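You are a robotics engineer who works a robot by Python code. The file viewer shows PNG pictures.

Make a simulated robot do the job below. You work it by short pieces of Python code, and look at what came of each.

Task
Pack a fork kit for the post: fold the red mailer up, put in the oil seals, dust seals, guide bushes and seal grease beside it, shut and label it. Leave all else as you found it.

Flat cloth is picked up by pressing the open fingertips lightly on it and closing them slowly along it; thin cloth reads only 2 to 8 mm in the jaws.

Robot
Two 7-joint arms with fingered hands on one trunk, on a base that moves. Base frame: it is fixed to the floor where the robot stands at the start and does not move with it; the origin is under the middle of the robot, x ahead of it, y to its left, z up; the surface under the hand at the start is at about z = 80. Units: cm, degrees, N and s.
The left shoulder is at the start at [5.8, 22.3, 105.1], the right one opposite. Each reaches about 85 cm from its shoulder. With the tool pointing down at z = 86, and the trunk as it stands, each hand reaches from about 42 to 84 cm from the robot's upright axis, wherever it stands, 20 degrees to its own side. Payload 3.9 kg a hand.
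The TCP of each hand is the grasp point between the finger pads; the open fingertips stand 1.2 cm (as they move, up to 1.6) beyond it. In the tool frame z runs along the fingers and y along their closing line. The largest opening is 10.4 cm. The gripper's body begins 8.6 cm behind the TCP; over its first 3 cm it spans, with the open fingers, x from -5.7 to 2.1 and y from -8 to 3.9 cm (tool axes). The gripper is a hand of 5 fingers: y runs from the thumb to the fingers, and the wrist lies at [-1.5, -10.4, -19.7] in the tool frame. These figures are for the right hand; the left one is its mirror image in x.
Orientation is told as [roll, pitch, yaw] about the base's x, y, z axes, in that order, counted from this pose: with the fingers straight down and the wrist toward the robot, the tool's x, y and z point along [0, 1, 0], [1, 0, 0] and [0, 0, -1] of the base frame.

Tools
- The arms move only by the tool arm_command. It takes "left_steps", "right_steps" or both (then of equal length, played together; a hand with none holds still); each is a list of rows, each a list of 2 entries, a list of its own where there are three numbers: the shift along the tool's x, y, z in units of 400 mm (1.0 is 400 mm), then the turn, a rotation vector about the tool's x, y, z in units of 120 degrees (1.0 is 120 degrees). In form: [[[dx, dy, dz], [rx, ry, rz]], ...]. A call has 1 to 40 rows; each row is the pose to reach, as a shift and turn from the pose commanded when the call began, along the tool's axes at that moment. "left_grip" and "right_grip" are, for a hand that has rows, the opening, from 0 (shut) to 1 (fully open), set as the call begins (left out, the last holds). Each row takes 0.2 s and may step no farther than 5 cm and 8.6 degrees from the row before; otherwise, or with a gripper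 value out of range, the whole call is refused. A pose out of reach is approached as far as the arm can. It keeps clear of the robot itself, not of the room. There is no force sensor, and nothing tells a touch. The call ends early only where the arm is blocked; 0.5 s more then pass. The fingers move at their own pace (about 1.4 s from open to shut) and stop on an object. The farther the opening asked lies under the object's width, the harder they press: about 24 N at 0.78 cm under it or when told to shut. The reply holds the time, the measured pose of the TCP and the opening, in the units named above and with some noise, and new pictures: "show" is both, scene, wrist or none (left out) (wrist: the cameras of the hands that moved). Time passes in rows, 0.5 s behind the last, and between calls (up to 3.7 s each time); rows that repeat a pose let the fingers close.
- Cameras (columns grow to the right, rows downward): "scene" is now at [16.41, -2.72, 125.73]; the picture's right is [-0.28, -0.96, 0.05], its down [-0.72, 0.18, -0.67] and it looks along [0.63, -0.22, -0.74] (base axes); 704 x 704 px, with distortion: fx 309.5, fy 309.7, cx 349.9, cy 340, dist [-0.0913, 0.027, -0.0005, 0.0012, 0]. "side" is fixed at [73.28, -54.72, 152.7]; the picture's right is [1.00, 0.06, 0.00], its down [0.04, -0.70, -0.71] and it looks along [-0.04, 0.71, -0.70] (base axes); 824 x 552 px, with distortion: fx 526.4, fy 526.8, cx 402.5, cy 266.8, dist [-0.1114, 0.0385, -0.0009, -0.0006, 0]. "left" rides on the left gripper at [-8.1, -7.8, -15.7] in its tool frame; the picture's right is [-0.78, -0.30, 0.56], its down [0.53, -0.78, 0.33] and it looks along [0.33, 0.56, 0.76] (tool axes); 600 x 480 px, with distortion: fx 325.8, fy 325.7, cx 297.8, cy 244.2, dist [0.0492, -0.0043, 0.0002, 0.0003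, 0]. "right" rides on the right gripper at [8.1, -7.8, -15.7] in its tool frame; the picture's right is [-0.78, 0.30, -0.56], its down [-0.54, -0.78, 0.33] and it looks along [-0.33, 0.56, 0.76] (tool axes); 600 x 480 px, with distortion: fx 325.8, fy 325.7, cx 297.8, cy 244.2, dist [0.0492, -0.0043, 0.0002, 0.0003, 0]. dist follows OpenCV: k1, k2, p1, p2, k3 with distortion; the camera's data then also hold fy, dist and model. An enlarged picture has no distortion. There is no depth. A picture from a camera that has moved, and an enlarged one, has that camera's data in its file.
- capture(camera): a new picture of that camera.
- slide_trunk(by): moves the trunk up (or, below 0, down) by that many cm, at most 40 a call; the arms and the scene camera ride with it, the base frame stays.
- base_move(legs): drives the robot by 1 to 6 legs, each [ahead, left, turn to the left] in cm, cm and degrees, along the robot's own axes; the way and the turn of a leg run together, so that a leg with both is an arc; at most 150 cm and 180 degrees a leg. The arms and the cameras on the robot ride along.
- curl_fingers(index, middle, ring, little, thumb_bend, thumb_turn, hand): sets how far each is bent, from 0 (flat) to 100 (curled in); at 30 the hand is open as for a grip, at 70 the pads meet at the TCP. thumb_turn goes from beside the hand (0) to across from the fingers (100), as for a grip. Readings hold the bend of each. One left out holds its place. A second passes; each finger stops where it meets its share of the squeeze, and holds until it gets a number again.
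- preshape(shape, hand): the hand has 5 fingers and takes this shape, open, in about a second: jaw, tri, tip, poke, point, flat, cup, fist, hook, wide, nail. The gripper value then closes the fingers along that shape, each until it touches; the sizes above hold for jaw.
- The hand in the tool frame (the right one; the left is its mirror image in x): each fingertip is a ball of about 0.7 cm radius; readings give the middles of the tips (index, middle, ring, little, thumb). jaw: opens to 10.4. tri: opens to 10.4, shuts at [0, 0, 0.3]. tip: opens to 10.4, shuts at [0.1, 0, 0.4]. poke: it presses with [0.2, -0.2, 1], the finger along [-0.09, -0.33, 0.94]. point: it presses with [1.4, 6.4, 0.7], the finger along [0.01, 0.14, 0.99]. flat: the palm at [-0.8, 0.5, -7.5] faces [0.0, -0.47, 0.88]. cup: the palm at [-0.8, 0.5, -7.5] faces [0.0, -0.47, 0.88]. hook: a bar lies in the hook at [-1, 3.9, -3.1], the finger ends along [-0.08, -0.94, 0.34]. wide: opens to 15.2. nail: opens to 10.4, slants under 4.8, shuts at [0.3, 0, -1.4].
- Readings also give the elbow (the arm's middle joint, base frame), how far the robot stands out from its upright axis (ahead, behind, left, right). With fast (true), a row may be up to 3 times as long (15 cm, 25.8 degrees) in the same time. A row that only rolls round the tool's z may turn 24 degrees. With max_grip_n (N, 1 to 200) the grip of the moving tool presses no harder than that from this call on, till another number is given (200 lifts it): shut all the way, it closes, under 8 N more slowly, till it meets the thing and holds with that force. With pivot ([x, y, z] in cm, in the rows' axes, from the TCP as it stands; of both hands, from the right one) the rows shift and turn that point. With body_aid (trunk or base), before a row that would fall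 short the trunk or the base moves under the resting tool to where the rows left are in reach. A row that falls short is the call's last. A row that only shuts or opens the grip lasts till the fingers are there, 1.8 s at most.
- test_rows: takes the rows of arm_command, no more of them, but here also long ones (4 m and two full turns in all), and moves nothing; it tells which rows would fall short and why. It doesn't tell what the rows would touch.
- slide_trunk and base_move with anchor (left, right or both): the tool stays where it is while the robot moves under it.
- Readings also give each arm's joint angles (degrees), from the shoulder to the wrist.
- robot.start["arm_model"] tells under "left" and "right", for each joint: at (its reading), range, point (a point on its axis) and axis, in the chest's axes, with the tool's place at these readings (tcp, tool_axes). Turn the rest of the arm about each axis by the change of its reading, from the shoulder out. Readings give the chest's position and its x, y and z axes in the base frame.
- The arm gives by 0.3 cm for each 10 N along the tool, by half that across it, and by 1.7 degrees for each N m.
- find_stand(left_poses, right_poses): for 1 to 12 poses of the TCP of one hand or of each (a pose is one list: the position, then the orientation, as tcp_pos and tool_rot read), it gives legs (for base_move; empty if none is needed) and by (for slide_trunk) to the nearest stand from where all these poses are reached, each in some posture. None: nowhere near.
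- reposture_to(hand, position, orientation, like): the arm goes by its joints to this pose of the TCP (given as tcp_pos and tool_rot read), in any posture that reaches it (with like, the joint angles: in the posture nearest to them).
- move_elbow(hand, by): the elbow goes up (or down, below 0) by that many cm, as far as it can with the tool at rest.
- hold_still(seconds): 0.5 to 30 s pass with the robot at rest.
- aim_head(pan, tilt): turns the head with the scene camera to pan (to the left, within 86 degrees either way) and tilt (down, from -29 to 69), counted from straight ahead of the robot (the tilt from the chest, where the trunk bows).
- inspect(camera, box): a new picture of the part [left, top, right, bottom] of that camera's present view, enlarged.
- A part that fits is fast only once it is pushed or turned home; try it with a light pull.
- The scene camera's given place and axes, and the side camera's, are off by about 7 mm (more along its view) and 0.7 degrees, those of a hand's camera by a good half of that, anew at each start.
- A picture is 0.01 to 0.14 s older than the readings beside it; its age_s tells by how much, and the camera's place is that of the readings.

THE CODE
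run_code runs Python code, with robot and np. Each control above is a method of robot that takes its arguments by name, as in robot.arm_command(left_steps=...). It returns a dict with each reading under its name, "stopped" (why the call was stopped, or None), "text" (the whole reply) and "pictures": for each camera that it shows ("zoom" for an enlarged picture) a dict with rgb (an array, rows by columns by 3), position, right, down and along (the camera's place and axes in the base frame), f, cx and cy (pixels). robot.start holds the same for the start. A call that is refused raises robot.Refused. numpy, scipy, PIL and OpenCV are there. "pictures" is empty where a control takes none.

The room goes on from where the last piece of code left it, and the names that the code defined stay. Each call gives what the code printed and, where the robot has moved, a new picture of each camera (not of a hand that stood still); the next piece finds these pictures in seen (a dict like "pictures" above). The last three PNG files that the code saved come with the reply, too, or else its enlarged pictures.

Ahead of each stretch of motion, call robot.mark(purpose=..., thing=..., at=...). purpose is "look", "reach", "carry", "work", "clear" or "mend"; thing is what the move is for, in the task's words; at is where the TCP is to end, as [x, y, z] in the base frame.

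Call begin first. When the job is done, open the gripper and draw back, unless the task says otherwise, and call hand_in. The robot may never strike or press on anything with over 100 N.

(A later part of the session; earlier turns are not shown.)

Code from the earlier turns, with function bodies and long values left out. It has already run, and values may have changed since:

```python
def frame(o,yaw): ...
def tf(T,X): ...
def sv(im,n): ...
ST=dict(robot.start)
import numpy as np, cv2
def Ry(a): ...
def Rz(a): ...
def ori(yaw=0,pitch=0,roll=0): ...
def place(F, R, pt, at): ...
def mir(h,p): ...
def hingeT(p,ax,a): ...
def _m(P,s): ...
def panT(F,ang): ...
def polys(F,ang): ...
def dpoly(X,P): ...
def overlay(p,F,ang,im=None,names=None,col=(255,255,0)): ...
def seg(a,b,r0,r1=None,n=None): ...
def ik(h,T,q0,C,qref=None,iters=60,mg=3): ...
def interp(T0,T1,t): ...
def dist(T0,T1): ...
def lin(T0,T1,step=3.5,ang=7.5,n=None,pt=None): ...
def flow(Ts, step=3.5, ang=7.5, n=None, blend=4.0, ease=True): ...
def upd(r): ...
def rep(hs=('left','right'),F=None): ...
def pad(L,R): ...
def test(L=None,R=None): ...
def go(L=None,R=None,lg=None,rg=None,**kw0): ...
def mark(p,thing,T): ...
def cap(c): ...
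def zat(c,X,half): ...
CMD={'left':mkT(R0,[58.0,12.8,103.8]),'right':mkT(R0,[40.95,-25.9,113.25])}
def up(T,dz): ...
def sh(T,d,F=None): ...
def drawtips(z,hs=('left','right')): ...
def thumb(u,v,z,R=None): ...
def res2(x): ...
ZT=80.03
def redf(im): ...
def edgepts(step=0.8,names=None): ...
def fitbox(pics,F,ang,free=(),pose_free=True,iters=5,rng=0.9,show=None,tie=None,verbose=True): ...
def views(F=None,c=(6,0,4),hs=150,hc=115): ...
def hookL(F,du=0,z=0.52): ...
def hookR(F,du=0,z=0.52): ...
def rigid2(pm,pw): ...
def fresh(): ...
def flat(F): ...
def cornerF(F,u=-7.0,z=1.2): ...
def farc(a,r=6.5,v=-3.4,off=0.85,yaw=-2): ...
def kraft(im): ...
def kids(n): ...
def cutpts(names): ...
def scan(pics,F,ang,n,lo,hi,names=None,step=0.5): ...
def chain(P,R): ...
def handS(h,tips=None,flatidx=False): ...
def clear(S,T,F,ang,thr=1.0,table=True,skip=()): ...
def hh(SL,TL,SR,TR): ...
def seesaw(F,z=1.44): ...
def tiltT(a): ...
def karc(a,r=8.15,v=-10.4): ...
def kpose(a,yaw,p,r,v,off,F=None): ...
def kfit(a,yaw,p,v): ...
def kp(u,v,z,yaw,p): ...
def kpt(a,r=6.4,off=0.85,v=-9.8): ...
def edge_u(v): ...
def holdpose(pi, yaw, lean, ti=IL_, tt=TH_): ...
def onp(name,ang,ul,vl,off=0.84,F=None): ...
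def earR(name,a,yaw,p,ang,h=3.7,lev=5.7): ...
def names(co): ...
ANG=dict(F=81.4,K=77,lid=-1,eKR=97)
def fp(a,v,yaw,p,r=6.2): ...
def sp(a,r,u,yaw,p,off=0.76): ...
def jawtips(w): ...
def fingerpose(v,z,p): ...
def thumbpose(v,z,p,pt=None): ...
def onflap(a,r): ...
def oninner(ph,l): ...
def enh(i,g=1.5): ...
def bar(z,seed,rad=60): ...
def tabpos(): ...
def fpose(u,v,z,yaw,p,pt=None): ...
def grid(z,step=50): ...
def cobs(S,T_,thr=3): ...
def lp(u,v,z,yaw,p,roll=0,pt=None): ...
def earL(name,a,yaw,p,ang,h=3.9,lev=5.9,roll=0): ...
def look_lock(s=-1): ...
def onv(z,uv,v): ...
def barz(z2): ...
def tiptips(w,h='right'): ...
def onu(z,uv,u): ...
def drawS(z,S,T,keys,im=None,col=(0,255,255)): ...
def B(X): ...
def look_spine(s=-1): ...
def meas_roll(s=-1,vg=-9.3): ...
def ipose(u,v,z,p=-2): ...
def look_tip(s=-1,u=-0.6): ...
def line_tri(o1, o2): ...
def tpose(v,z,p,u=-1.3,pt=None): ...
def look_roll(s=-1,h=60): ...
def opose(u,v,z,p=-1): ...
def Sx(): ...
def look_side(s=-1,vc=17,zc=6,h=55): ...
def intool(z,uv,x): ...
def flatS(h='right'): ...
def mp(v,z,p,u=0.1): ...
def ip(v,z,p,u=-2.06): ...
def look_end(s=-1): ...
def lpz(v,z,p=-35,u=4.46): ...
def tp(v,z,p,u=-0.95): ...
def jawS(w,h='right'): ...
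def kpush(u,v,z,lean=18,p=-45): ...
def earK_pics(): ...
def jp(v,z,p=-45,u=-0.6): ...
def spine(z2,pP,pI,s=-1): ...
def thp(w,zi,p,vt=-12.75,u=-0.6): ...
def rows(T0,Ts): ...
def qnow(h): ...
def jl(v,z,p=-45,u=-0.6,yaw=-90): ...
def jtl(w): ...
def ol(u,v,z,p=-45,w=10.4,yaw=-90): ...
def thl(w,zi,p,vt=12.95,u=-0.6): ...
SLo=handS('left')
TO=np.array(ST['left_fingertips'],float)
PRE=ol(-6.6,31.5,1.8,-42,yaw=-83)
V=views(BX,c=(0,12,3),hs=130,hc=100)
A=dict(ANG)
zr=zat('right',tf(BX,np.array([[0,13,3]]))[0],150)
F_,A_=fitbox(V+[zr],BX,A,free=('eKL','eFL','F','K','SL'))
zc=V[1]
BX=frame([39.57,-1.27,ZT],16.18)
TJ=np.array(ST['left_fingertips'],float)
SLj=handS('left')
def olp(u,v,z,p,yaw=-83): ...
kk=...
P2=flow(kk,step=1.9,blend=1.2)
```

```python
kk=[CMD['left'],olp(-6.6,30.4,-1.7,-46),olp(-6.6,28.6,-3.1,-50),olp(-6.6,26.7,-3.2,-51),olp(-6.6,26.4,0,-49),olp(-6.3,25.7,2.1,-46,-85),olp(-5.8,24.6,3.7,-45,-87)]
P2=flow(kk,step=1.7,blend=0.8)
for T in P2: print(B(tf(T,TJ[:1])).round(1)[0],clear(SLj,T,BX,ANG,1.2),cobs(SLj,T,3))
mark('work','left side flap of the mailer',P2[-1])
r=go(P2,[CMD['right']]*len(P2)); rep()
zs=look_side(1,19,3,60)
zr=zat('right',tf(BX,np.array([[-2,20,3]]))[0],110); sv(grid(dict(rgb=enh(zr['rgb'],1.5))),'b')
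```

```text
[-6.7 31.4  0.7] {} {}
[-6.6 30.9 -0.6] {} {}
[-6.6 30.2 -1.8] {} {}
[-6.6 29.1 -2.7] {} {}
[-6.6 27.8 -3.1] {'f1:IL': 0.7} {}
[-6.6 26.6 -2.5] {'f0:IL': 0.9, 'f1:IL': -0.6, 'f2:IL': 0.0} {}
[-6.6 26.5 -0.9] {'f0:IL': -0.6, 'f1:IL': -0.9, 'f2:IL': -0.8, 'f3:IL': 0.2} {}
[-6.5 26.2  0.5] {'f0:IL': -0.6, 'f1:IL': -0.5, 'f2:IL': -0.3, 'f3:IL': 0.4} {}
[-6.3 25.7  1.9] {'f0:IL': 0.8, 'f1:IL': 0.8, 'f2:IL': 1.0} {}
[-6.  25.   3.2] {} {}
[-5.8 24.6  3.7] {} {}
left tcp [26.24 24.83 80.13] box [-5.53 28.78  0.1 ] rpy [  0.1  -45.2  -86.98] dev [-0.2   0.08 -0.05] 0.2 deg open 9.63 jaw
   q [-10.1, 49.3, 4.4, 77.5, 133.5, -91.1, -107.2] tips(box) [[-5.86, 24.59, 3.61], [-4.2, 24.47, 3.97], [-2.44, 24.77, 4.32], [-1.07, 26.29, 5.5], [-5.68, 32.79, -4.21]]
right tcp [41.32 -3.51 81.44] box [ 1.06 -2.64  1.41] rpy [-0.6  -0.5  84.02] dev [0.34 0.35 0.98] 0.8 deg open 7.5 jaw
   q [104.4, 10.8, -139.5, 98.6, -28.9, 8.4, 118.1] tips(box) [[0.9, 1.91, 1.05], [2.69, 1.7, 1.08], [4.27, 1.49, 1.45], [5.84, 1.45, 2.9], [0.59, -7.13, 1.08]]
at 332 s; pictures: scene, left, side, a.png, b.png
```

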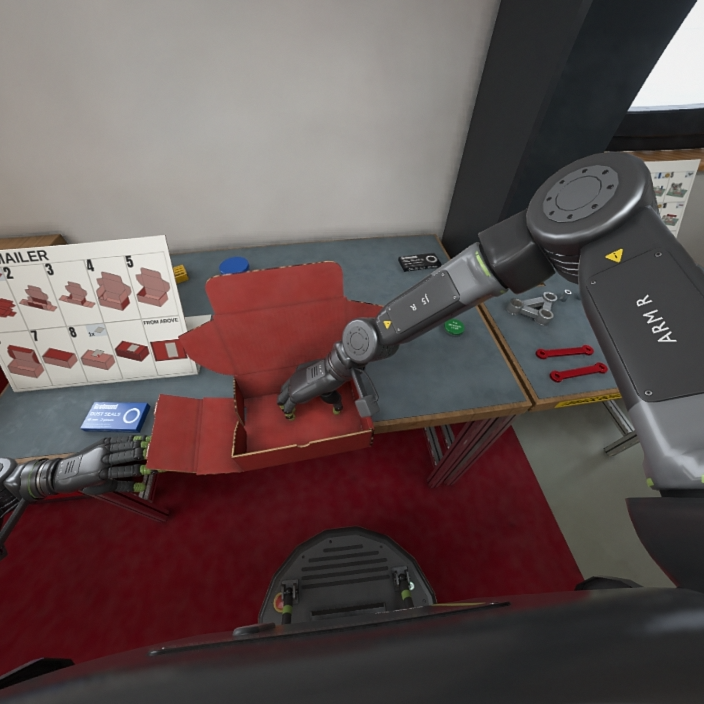

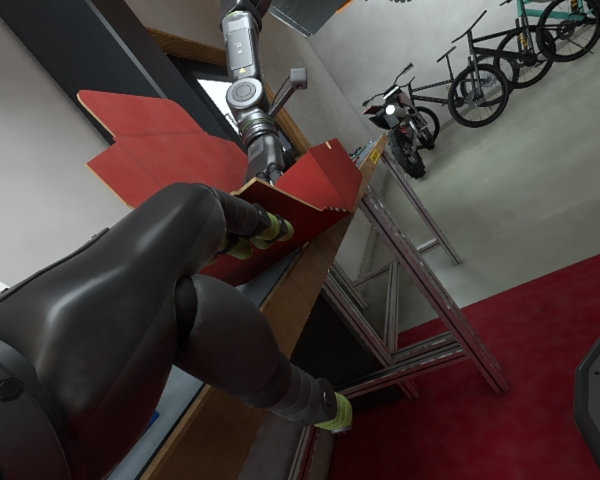

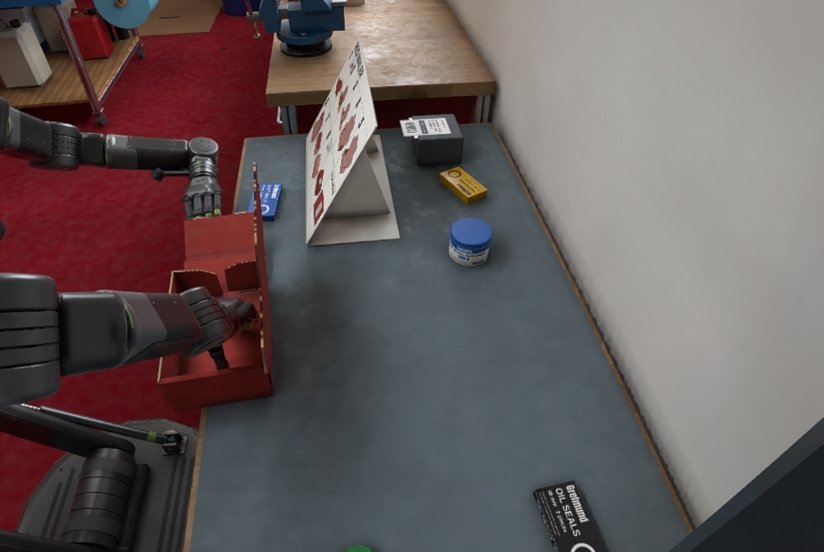

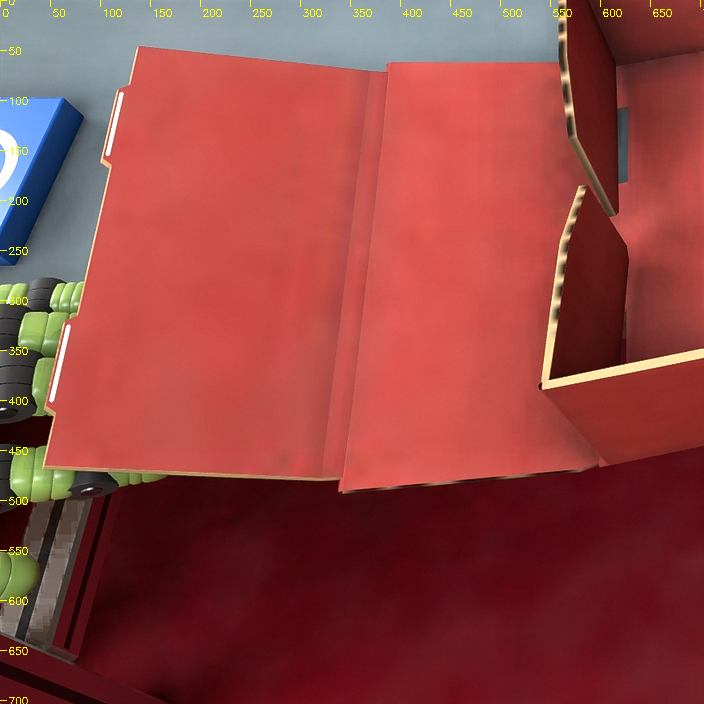

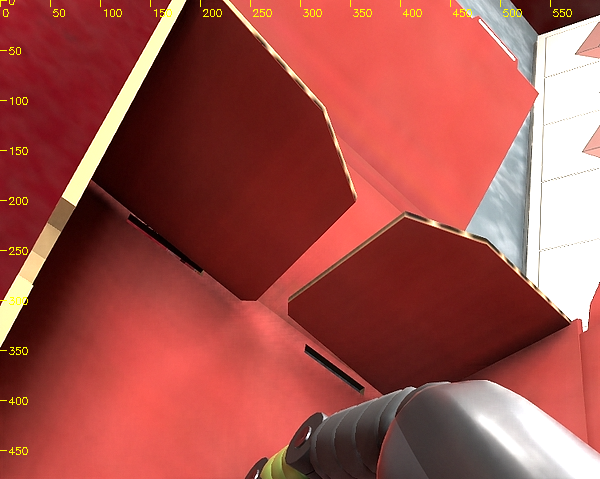

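```python
P_=onu(zs,(343,491),-7.69); I_=onu(zs,(322,480),-7.39); E_=onu(zs,(44,467),-7.39)
print(P_.round(2),I_.round(2),E_.round(2))
print('wall',np.degrees(np.arctan2(P_[2]-0.11,P_[1]-12.02)),'flap',np.degrees(np.arctan2(E_[2]-I_[2],E_[1]-I_[1])),np.hypot(*(E_-I_)[1:]))
```

```text
[-7.69 19.36  2.84] [-7.39 19.85  3.32] [-7.39 25.43  8.57]
wall 20.364025438590687 flap 43.27475922441032 7.663774744049034
at 332 s; pictures: none, as the robot has not moved
```

```python
V=views(BX,c=(0,17,3),hs=90,hc=80); A=dict(ANG); A.update(SL=15,PL=10,IL=10)
zr=zat('right',tf(BX,np.array([[2,20,3]]))[0],130)
F_,A_=fitbox(V+[zr],BX,A,free=('SL','IL'),pose_free=False,iters=8,rng=1.5)
sv(overlay(V[1],F_,A_,im=enh(V[1]['rgb'],1.4)),'a'); sv(overlay(V[0],F_,A_,im=enh(V[0]['rgb'],1.4)),'b')
zl=zat('left',tf(BX,np.array([[-7,22,3]]))[0],110); sv(overlay(zl,F_,A_,im=enh(zl['rgb'],1.8)),'c')
```

```text
fit o [39.56 -1.22 80.03] rpy [-0.    0.   16.18] {'SL': (21.6, 26), 'IL': (4.2, 31)} med res 0.070 n 261
at 337 s; pictures: a.png, b.png, c.png
```

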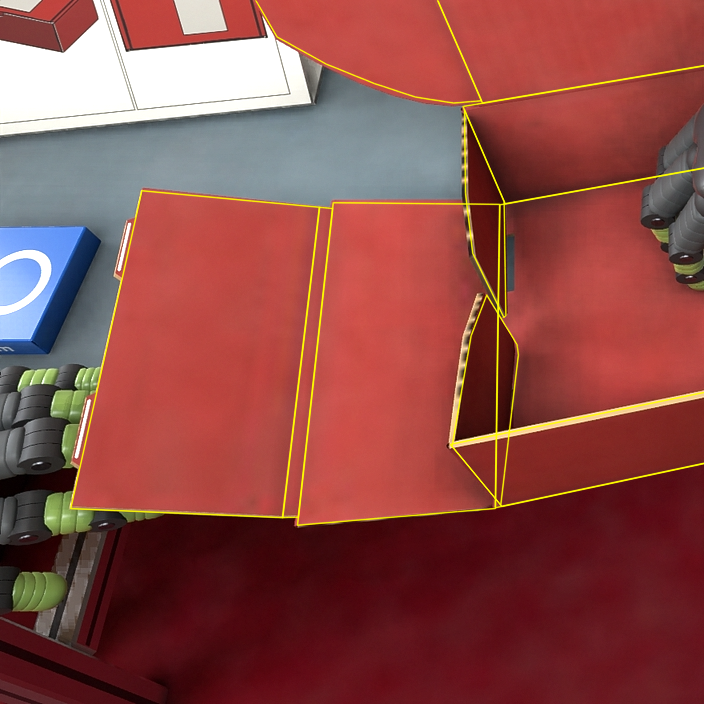

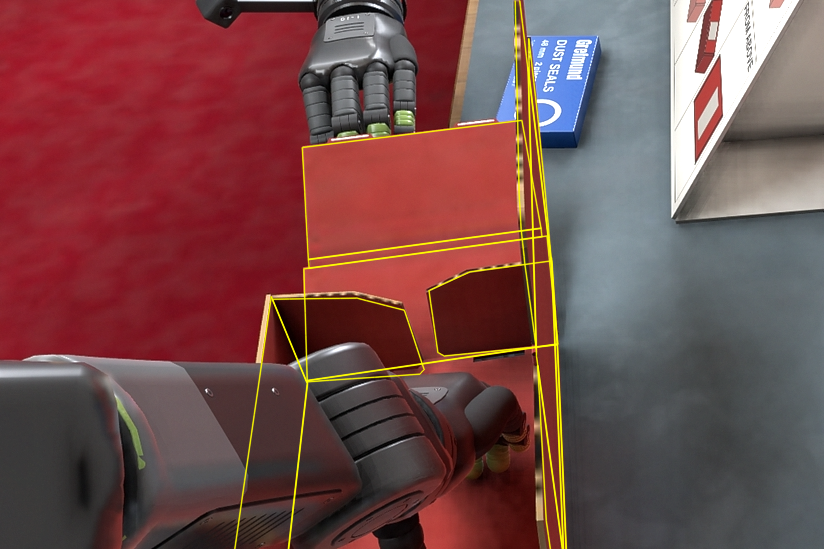

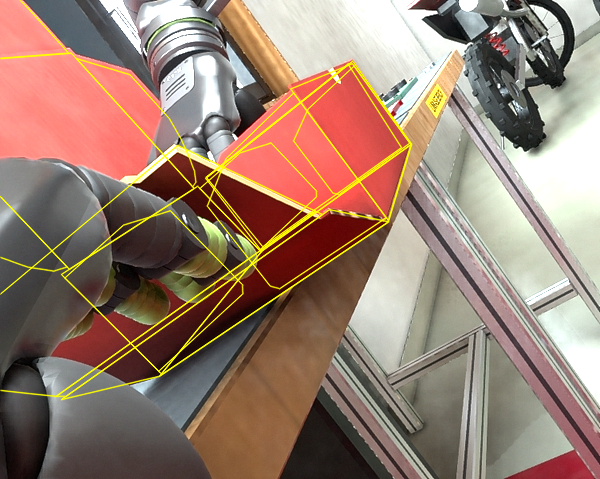

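```python
BX=frame([39.56,-1.25,ZT],16.18)
T1=jl(21.7,4.7,-45,-4.4)
P2=[interp(CMD['left'],T1,s) for s in np.linspace(1/6,1,6)]
mark('work','left side wall of the mailer',T1)
r=go(P2,[CMD['right']]*len(P2),lg=0.17); rep()
V=views(BX,c=(0,17,5),hs=90,hc=80); A=dict(ANG); A.update(SL=30,PL=20,IL=20)
zr=zat('right',tf(BX,np.array([[2,19,6]]))[0],130)
F_,A_=fitbox(V+[zr],BX,A,free=('SL','IL'),pose_free=False,iters=8,rng=1.5)
sv(overlay(V[1],F_,A_,im=enh(V[1]['rgb'],1.4)),'a')
zl=zat('left',tf(BX,np.array([[-6,20,5]]))[0],110); sv(enh(zl['rgb'],1.8),'b')
```

```text
left tcp [29.31 19.92 83.7 ] box [-3.94 23.19  3.67] rpy [  0.2  -45.4  -90.18] dev [-0.06  0.11 -0.19] 0.4 deg open 1.76 jaw
   q [-6.7, 49.4, 1.1, 88.2, 132.6, -84.9, -98.8] tips(box) [[-4.41, 22.49, 4.23], [-2.85, 22.26, 4.32], [-1.19, 21.98, 4.92], [0.33, 22.63, 5.9], [-4.12, 23.51, 3.74]]
right tcp [41.33 -3.52 81.43] box [ 1.07 -2.67  1.4 ] rpy [-0.6  -0.5  84.12] dev [0.35 0.33 0.97] 0.8 deg open 7.44 jaw
   q [104.6, 10.8, -139.6, 98.6, -28.9, 8.5, 118.2] tips(box) [[0.91, 1.87, 1.04], [2.69, 1.67, 1.07], [4.28, 1.46, 1.44], [5.85, 1.43, 2.89], [0.61, -7.17, 1.07]]
fit o [39.56 -1.25 80.03] rpy [-0.    0.   16.18] {'SL': (38.8, 25), 'IL': (-7.5, 25)} med res 0.081 n 240
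at 339 s; pictures: scene, left, side, a.png, b.png
```

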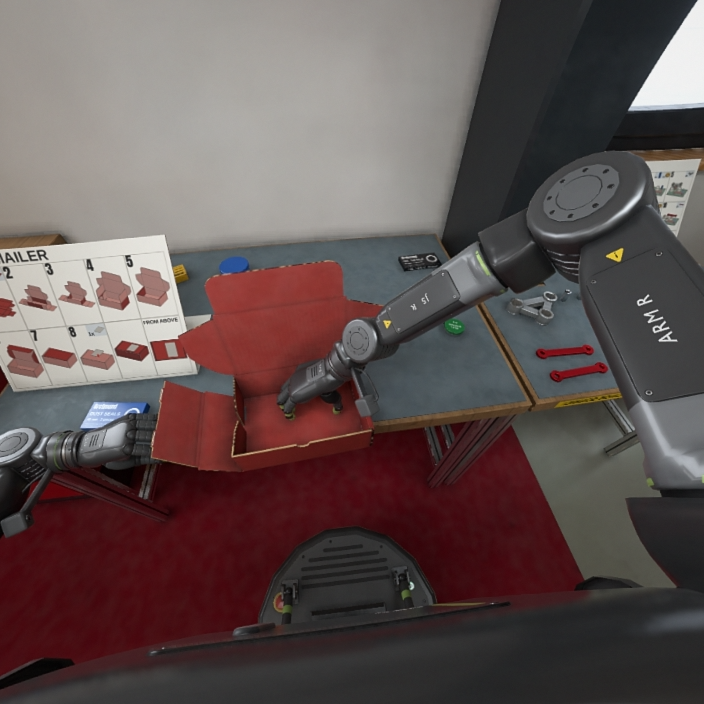

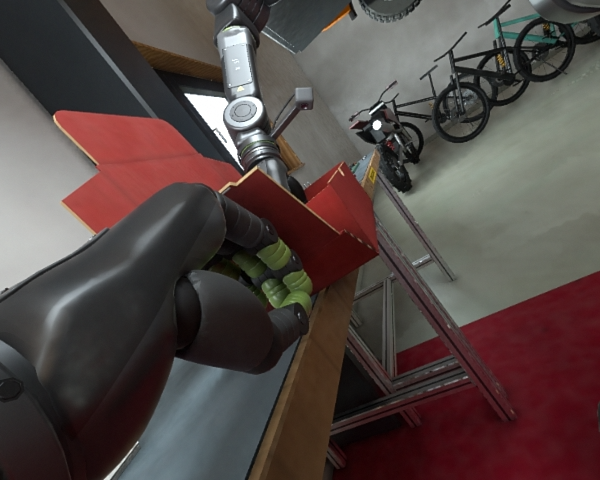

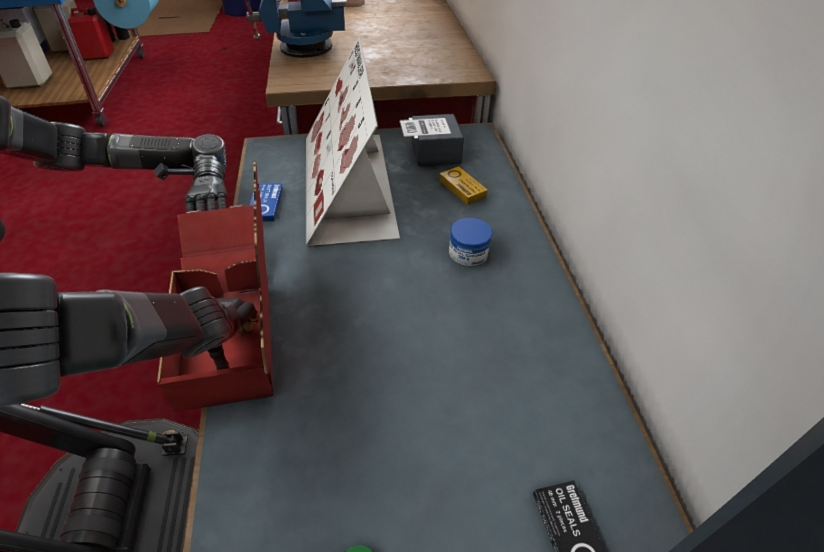

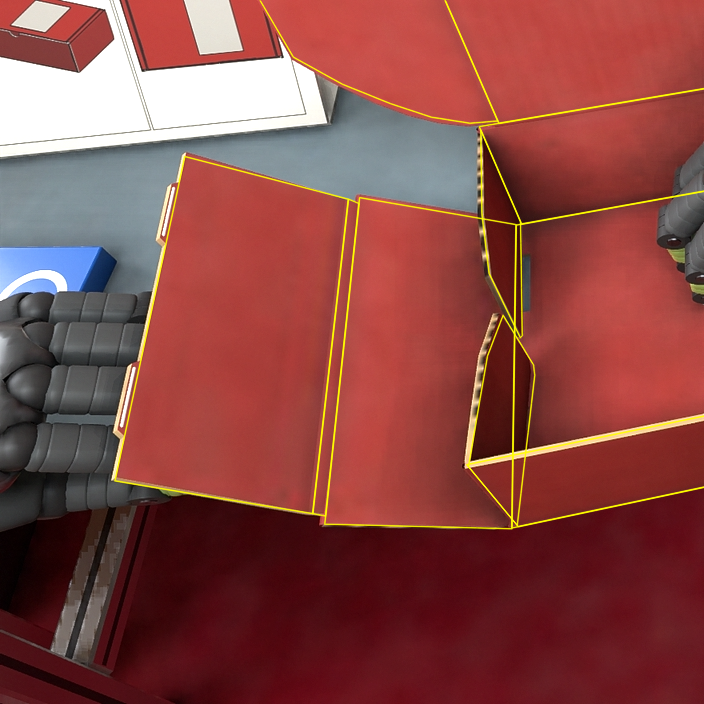

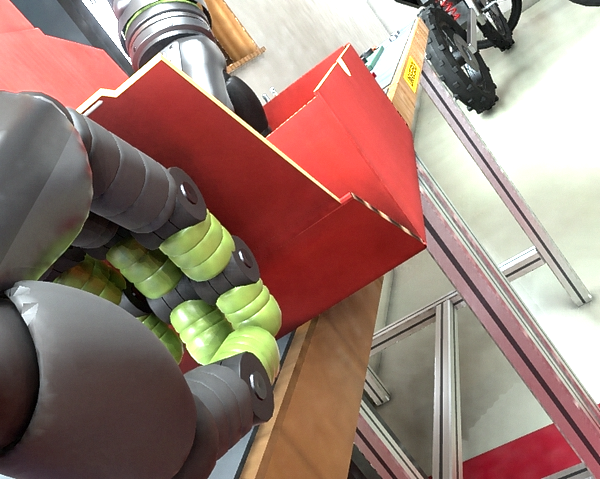

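```python
r=robot.capture(camera='left'); print(r.keys()); print(r['text'][:600])
print(np.round(ST['left_fingertips'],2),ST['left_bend'],ST['left_opening'])
```

```text
dict_keys(['stopped', 'text', 'taken', 'pictures'])
taken
[[-0.46  0.89  0.1 ]
 [ 1.1   1.11  0.21]
 [ 2.76  1.73 -0.01]
 [ 4.28  1.97 -1.17]
 [-0.18 -0.18 -0.28]] [70.0, 69.0, 63.0, 63.0, 82.0, 100.0] 1.76
at 339 s; pictures: none, as the robot has not moved
```

```python
JIl=np.array([-0.52,1.75,0.38])
kk=[CMD['left'],jl(20.0,6.4,-45,-3.7),jl(17.9,8.2,-45,-2.9),jl(15.6,9.4,-45,-2.2)]
P2=flow(kk,step=1.5,blend=1.0); print(len(P2))
mark('work','left side wall of the mailer',P2[-1])
r=go(P2,[CMD['right']]*len(P2),lg=0.205); rep()
print(np.round(ST['left_fingertips'],2),ST['left_bend'])
V=views(BX,c=(0,14,7),hs=90,hc=80); A=dict(ANG); A.update(SL=68,PL=12,IL=12)
zr=zat('right',tf(BX,np.array([[2,14,8]]))[0],150)
F_,A_=fitbox(V+[zr],BX,A,free=('SL','IL'),pose_free=False,iters=8,rng=1.5)
sv(overlay(V[1],F_,A_,im=enh(V[1]['rgb'],1.4)),'a')
zl=zat('left',tf(BX,np.array([[-4,14,9]]))[0],110); sv(enh(zl['rgb'],1.8),'b')
```

```text
7
left tcp [33.13 14.82 88.41] box [-1.7  17.23  8.38] rpy [  0.2  -45.3  -90.18] dev [-0.02  0.12 -0.05] 0.3 deg open 2.22 jaw
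   q [-0.8, 48.2, -2.3, 98.3, 129.6, -76.4, -87.3] tips(box) [[-2.31, 15.74, 9.41], [-0.58, 15.74, 9.38], [1.12, 15.99, 9.61], [2.51, 16.63, 10.62], [-1.64, 18.25, 6.93]]
right tcp [41.34 -3.5  81.48] box [ 1.08 -2.66  1.45] rpy [-0.5  -0.8  84.12] dev [0.36 0.35 1.02] 0.5 deg open 7.45 jaw
   q [104.4, 11.0, -139.3, 98.7, -29.0, 8.4, 118.0] tips(box) [[0.92, 1.89, 1.12], [2.63, 1.61, 1.13], [4.29, 1.48, 1.51], [5.86, 1.43, 2.95], [0.62, -7.15, 1.1]]
[[-0.61  1.78  0.33]
 [ 1.12  1.75  0.35]
 [ 2.82  1.74  0.02]
 [ 4.21  2.   -1.15]
 [ 0.05 -1.75  0.29]] [62.0, 62.0, 62.0, 62.0, 61.0, 100.0]
fit o [39.53 -1.26 80.03] rpy [ 0.    0.   16.18] {'SL': (71.4, 18), 'IL': (2.7, 20)} med res 0.100 n 232
at 340 s; pictures: scene, left, side, a.png, b.png
```

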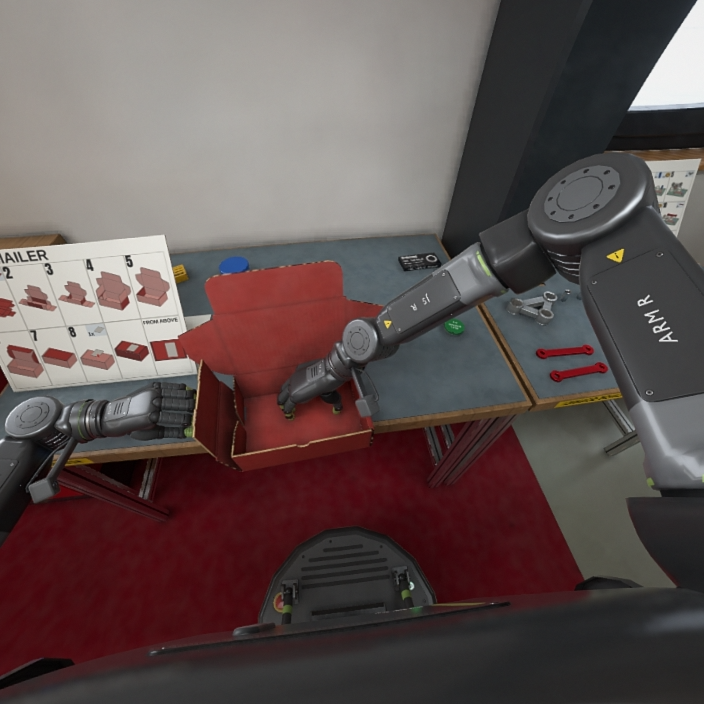

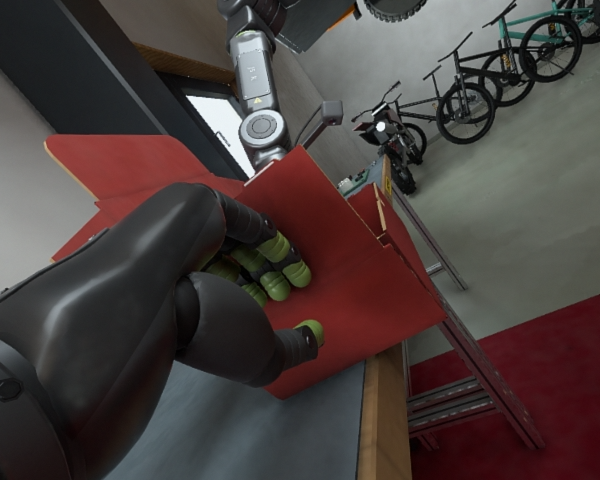

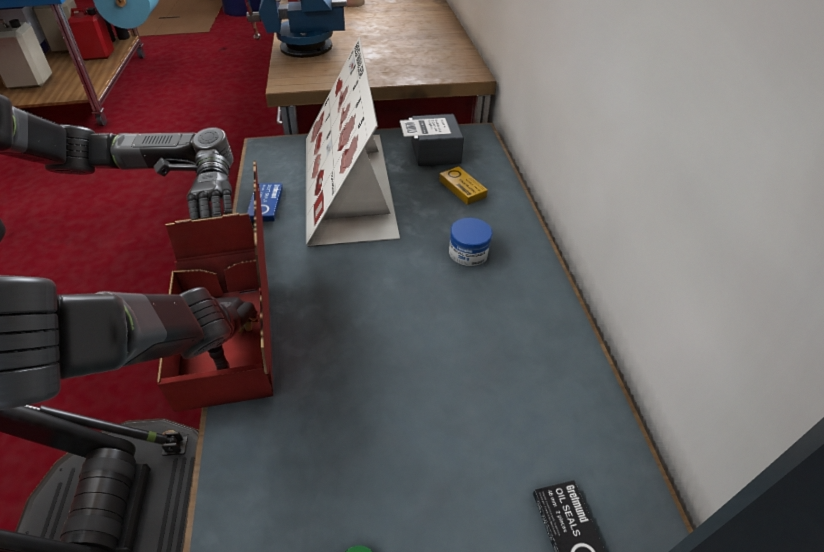

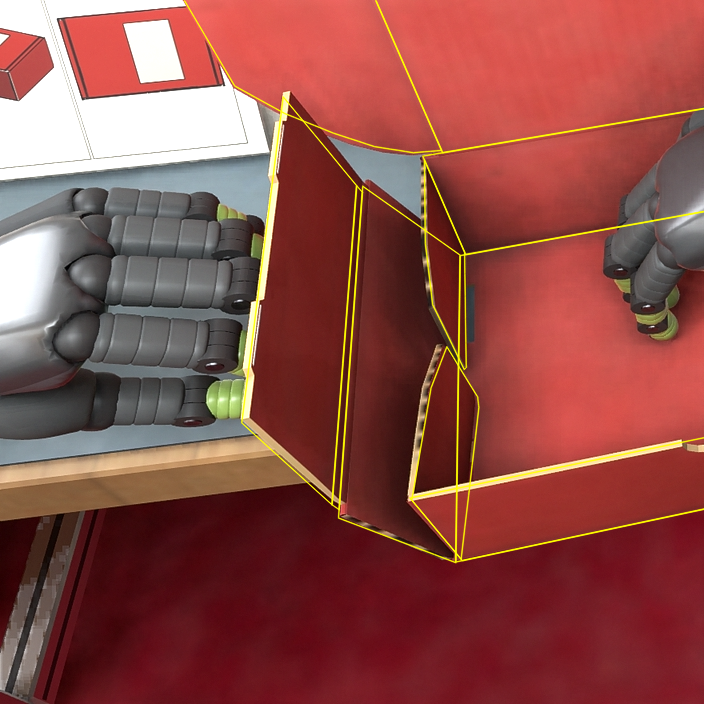

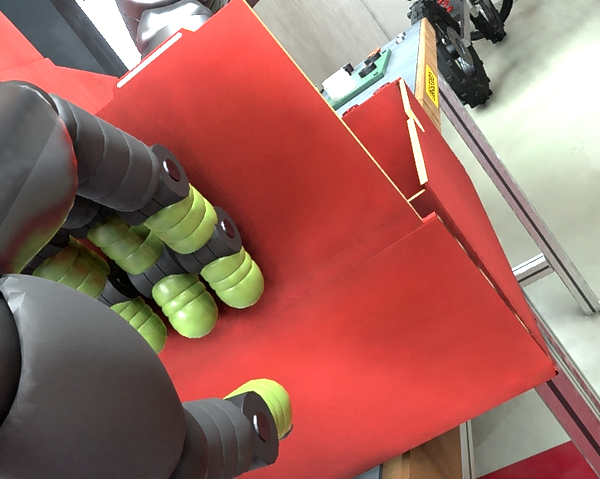

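```python
JIl=np.array([-0.6,1.78,0.34])
pts=[(14.4,9.7,-2.0),(13.1,9.9,-1.8),(12.0,9.88,-1.7),(11.2,9.7,-1.7),(10.65,9.35,-1.7),(10.3,8.9,-1.7)]
P2=[jl(v,z,-45,u) for v,z,u in pts]
mark('work','left inner flap of the mailer',P2[-1])
r=go(P2,[CMD['right']]*len(P2)); rep()
zs,zl,zr,z2=look_end(1)
```

```text
left tcp [34.99  9.99 88.28] box [-1.26 12.07  8.25] rpy [  0.4  -45.6  -90.28] dev [-0.16  0.27  0.37] 0.7 deg open 2.19 jaw
   q [3.4, 44.6, -8.7, 101.5, 125.1, -70.3, -83.9] tips(box) [[-1.84, 10.27, 9.37], [-0.18, 10.47, 9.22], [1.56, 10.84, 9.49], [2.94, 11.49, 10.5], [-1.2, 13.09, 6.8]]
right tcp [41.32 -3.52 81.47] box [ 1.06 -2.67  1.44] rpy [-0.6  -0.3  83.92] dev [0.34 0.34 1.01] 0.9 deg open 7.64 jaw
   q [104.6, 10.7, -139.6, 98.6, -28.9, 8.4, 118.3] tips(box) [[0.91, 1.87, 1.07], [2.56, 1.58, 1.1], [4.28, 1.45, 1.46], [5.85, 1.42, 2.91], [0.58, -7.16, 1.13]]
at 342 s; pictures: scene, left, side, a.png, b.png, c.png
```

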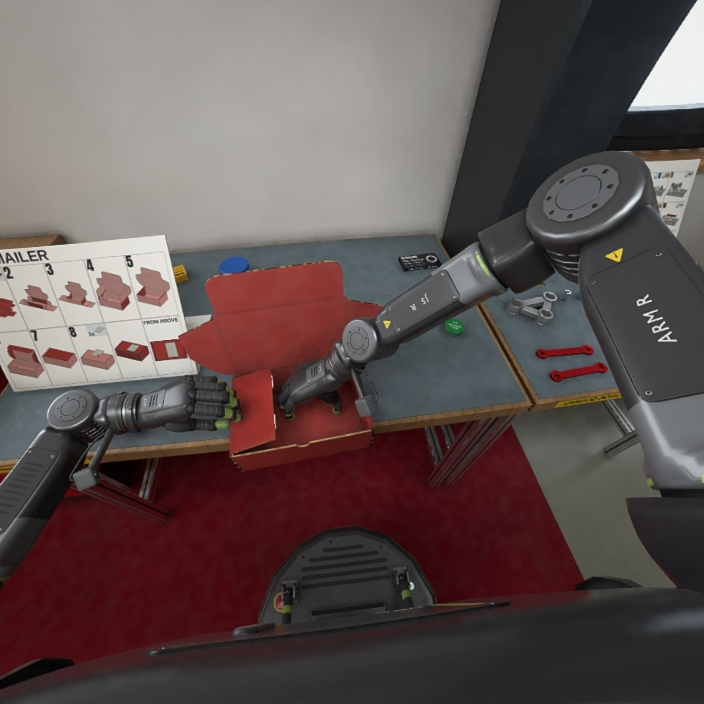

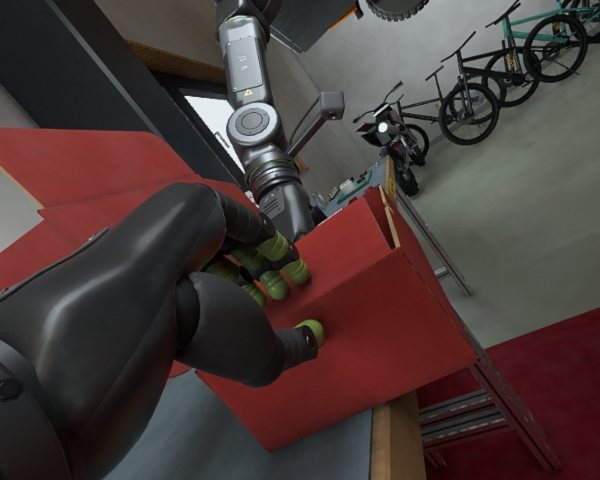

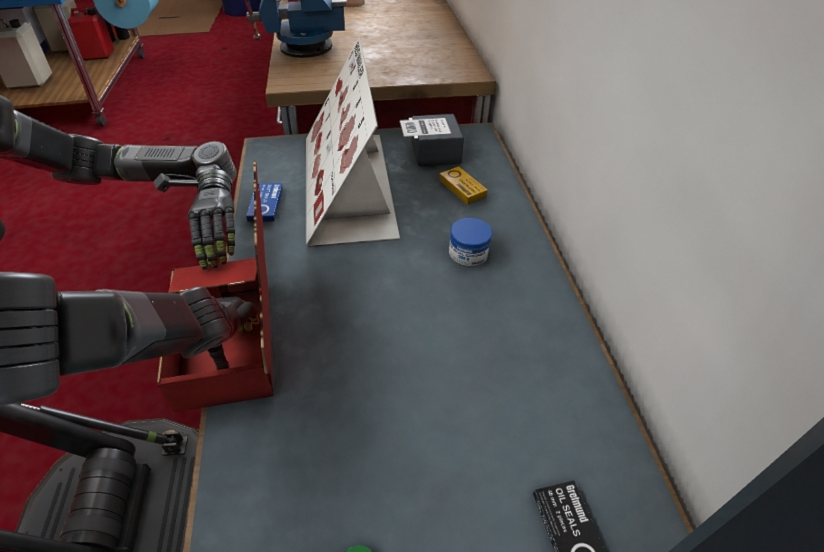

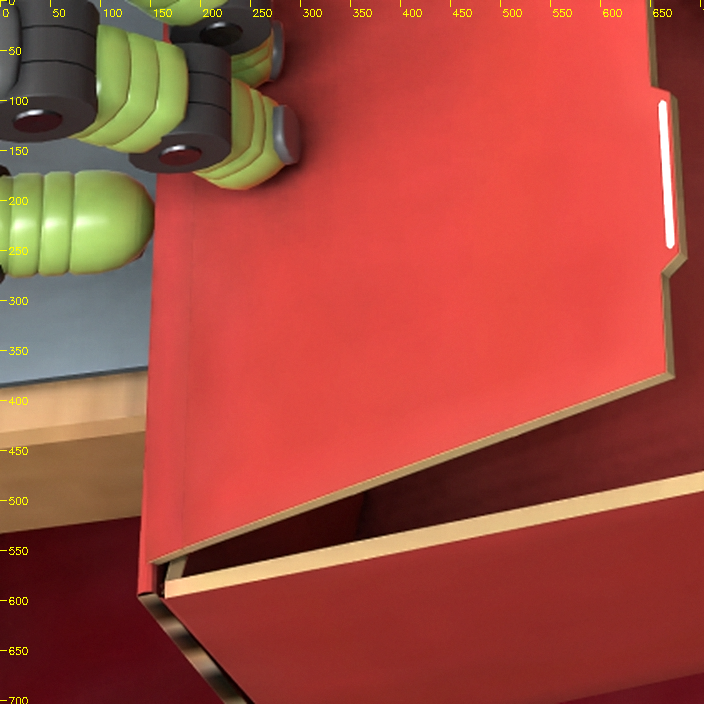

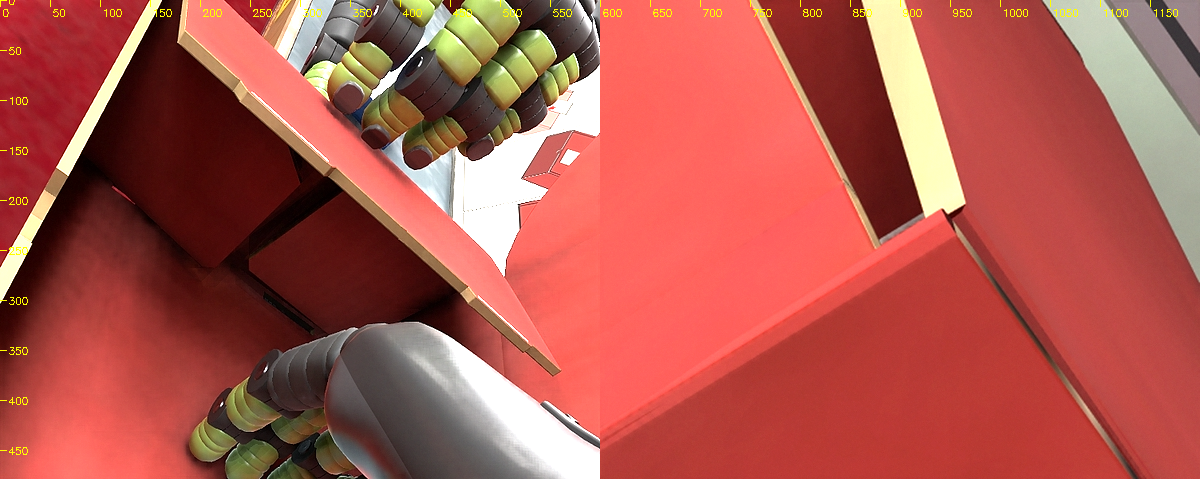

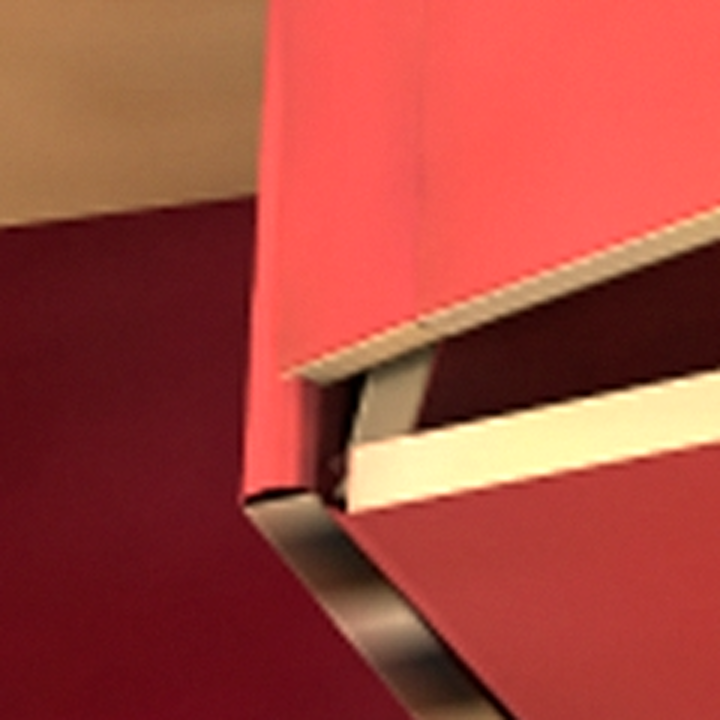

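```python
pts=[(10.12,8.4),(10.08,7.9),(10.1,7.4),(10.15,7.0)]
P2=[jl(v,z,-45,-1.7) for v,z in pts]
mark('work','left inner flap of the mailer',P2[-1])
r=go(P2,[CMD['right']]*len(P2)); rep()
zs,zl,zr,z2=look_end(1)
```

```text
left tcp [35.18  9.75 86.97] box [-1.14 11.78  6.94] rpy [  1.   -46.3  -90.68] dev [-0.04  0.14  0.96] 1.5 deg open 2.54 jaw
   q [3.5, 42.8, -9.4, 99.0, 124.8, -71.3, -86.6] tips(box) [[-1.77, 10.13, 8.19], [-0.08, 9.88, 8.26], [1.61, 10.43, 8.42], [3.0, 11.32, 9.19], [-1.07, 12.78, 5.48]]
right tcp [41.35 -3.55 81.45] box [ 1.08 -2.71  1.42] rpy [-0.7  -0.4  83.92] dev [0.36 0.3  0.99] 0.9 deg open 7.45 jaw
   q [104.5, 10.7, -139.6, 98.4, -28.9, 8.4, 118.3] tips(box) [[0.93, 1.84, 1.05], [2.58, 1.54, 1.09], [4.3, 1.41, 1.45], [5.87, 1.38, 2.9], [0.6, -7.2, 1.1]]
at 344 s; pictures: scene, left, side, a.png, b.png, c.png
```

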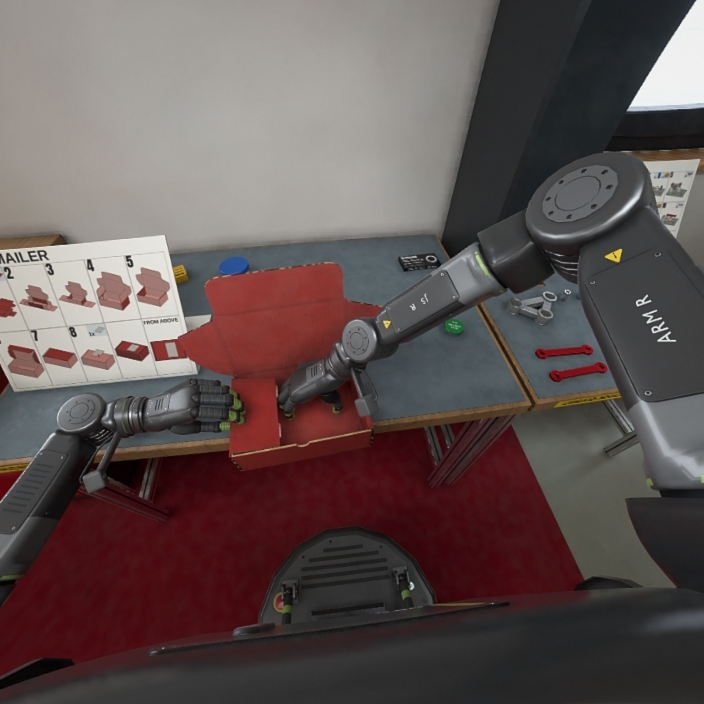

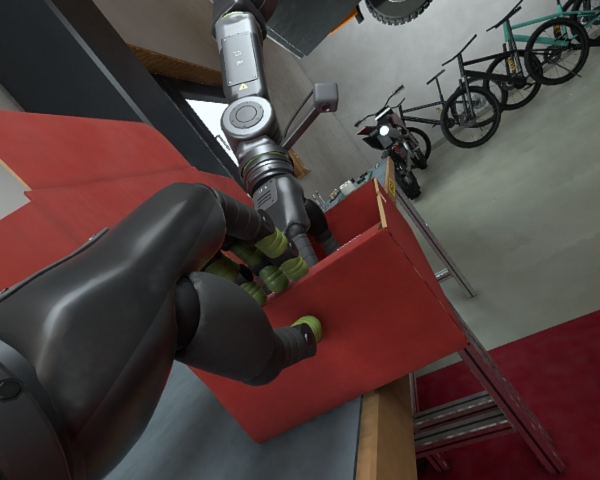

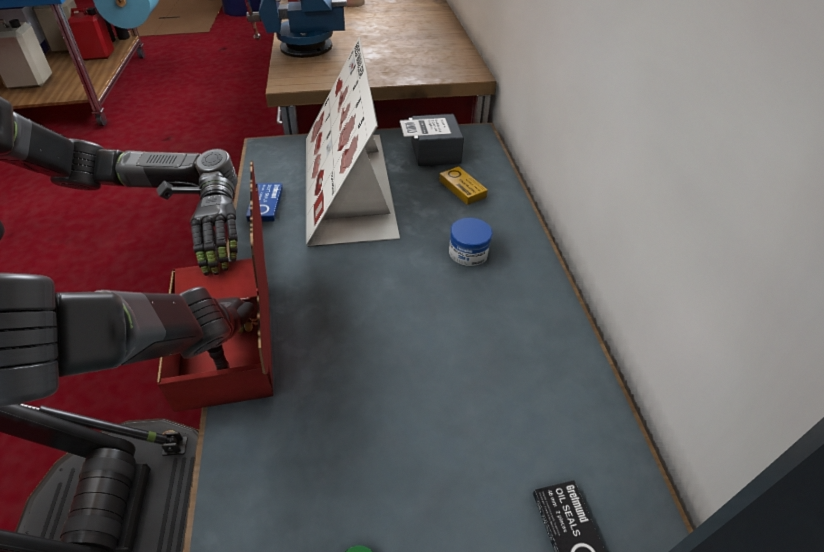

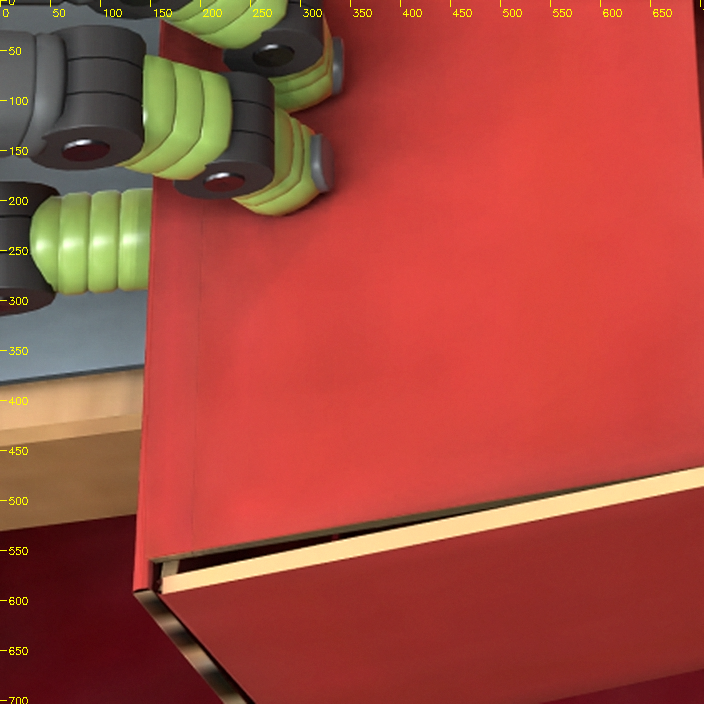

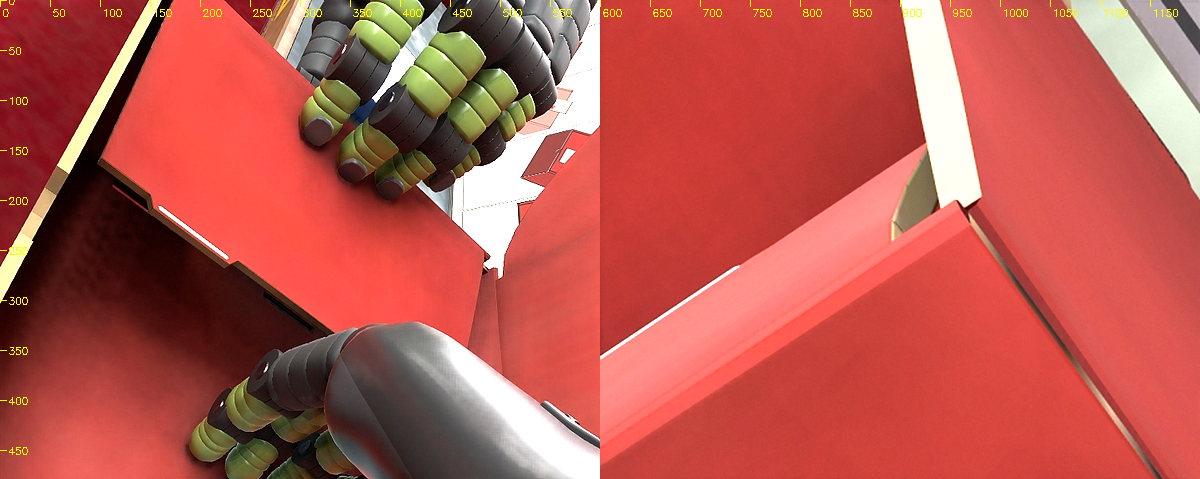

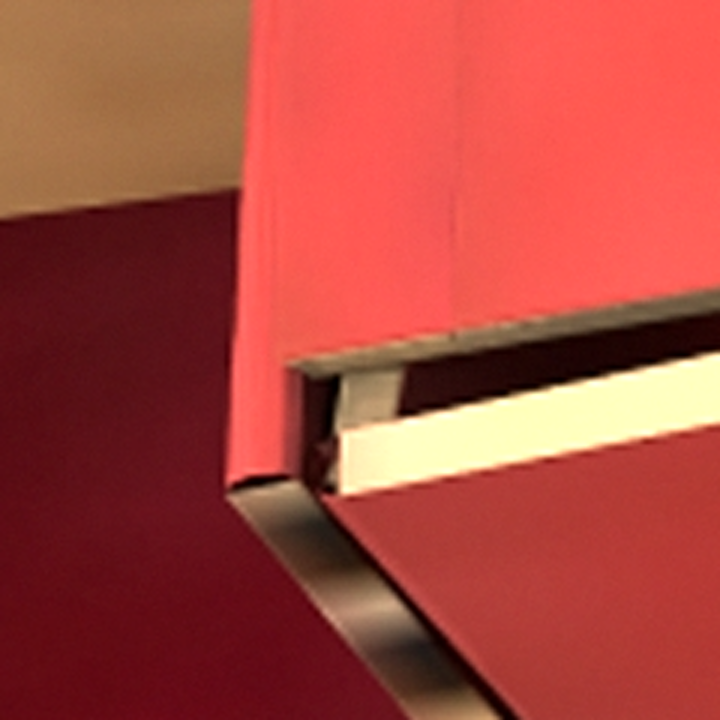

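```python
def thl(zi,p,vt=12.8,u=-1.7):
    ti=np.array([-0.6,1.8,0.34]); tt=np.array([0.05,-1.8,0.29]); R=ori(-90,p); d=R@(ti-tt)
    return place(BX,R,ti,[u,vt+d[1],zi])
P2=[thl(6.7,-41,12.72),thl(6.3,-37,12.75),thl(5.8,-33,12.8),thl(5.3,-29,12.8)]
print([B(tf(T,np.array([[-0.6,1.8,0.34]]))).round(2)[0].tolist() for T in P2])
mark('work','left inner flap of the mailer',P2[-1])
r=go(P2,[CMD['right']]*len(P2)); rep()
zs,zl,zr,z2=look_end(1)
```

```text
[[-1.7, 9.97, 6.7], [-1.7, 9.84, 6.3], [-1.7, 9.75, 5.8], [-1.7, 9.63, 5.3]]
left tcp [35.32  9.56 87.17] box [-1.06 11.56  7.14] rpy [  1.4  -32.2  -90.68] dev [0.04 0.2  2.42] 3.4 deg open 2.85 jaw
   q [8.7, 49.7, -15.4, 107.0, 113.8, -65.3, -73.9] tips(box) [[-1.69, 9.41, 8.05], [-0.01, 9.4, 8.22], [1.69, 9.9, 8.27], [3.15, 10.78, 9.19], [-1.14, 12.62, 6.21]]
right tcp [41.33 -3.68 81.38] box [ 1.02 -2.83  1.35] rpy [-0.9  -0.5  83.82] dev [0.3  0.18 0.92] 1.1 deg open 7.59 jaw
   q [104.3, 10.8, -139.4, 98.0, -28.9, 8.8, 118.2] tips(box) [[0.89, 1.72, 0.99], [2.53, 1.42, 1.03], [4.25, 1.29, 1.4], [5.82, 1.25, 2.86], [0.54, -7.32, 1.02]]
at 345 s; pictures: scene, left, side, a.png, b.png, c.png
```

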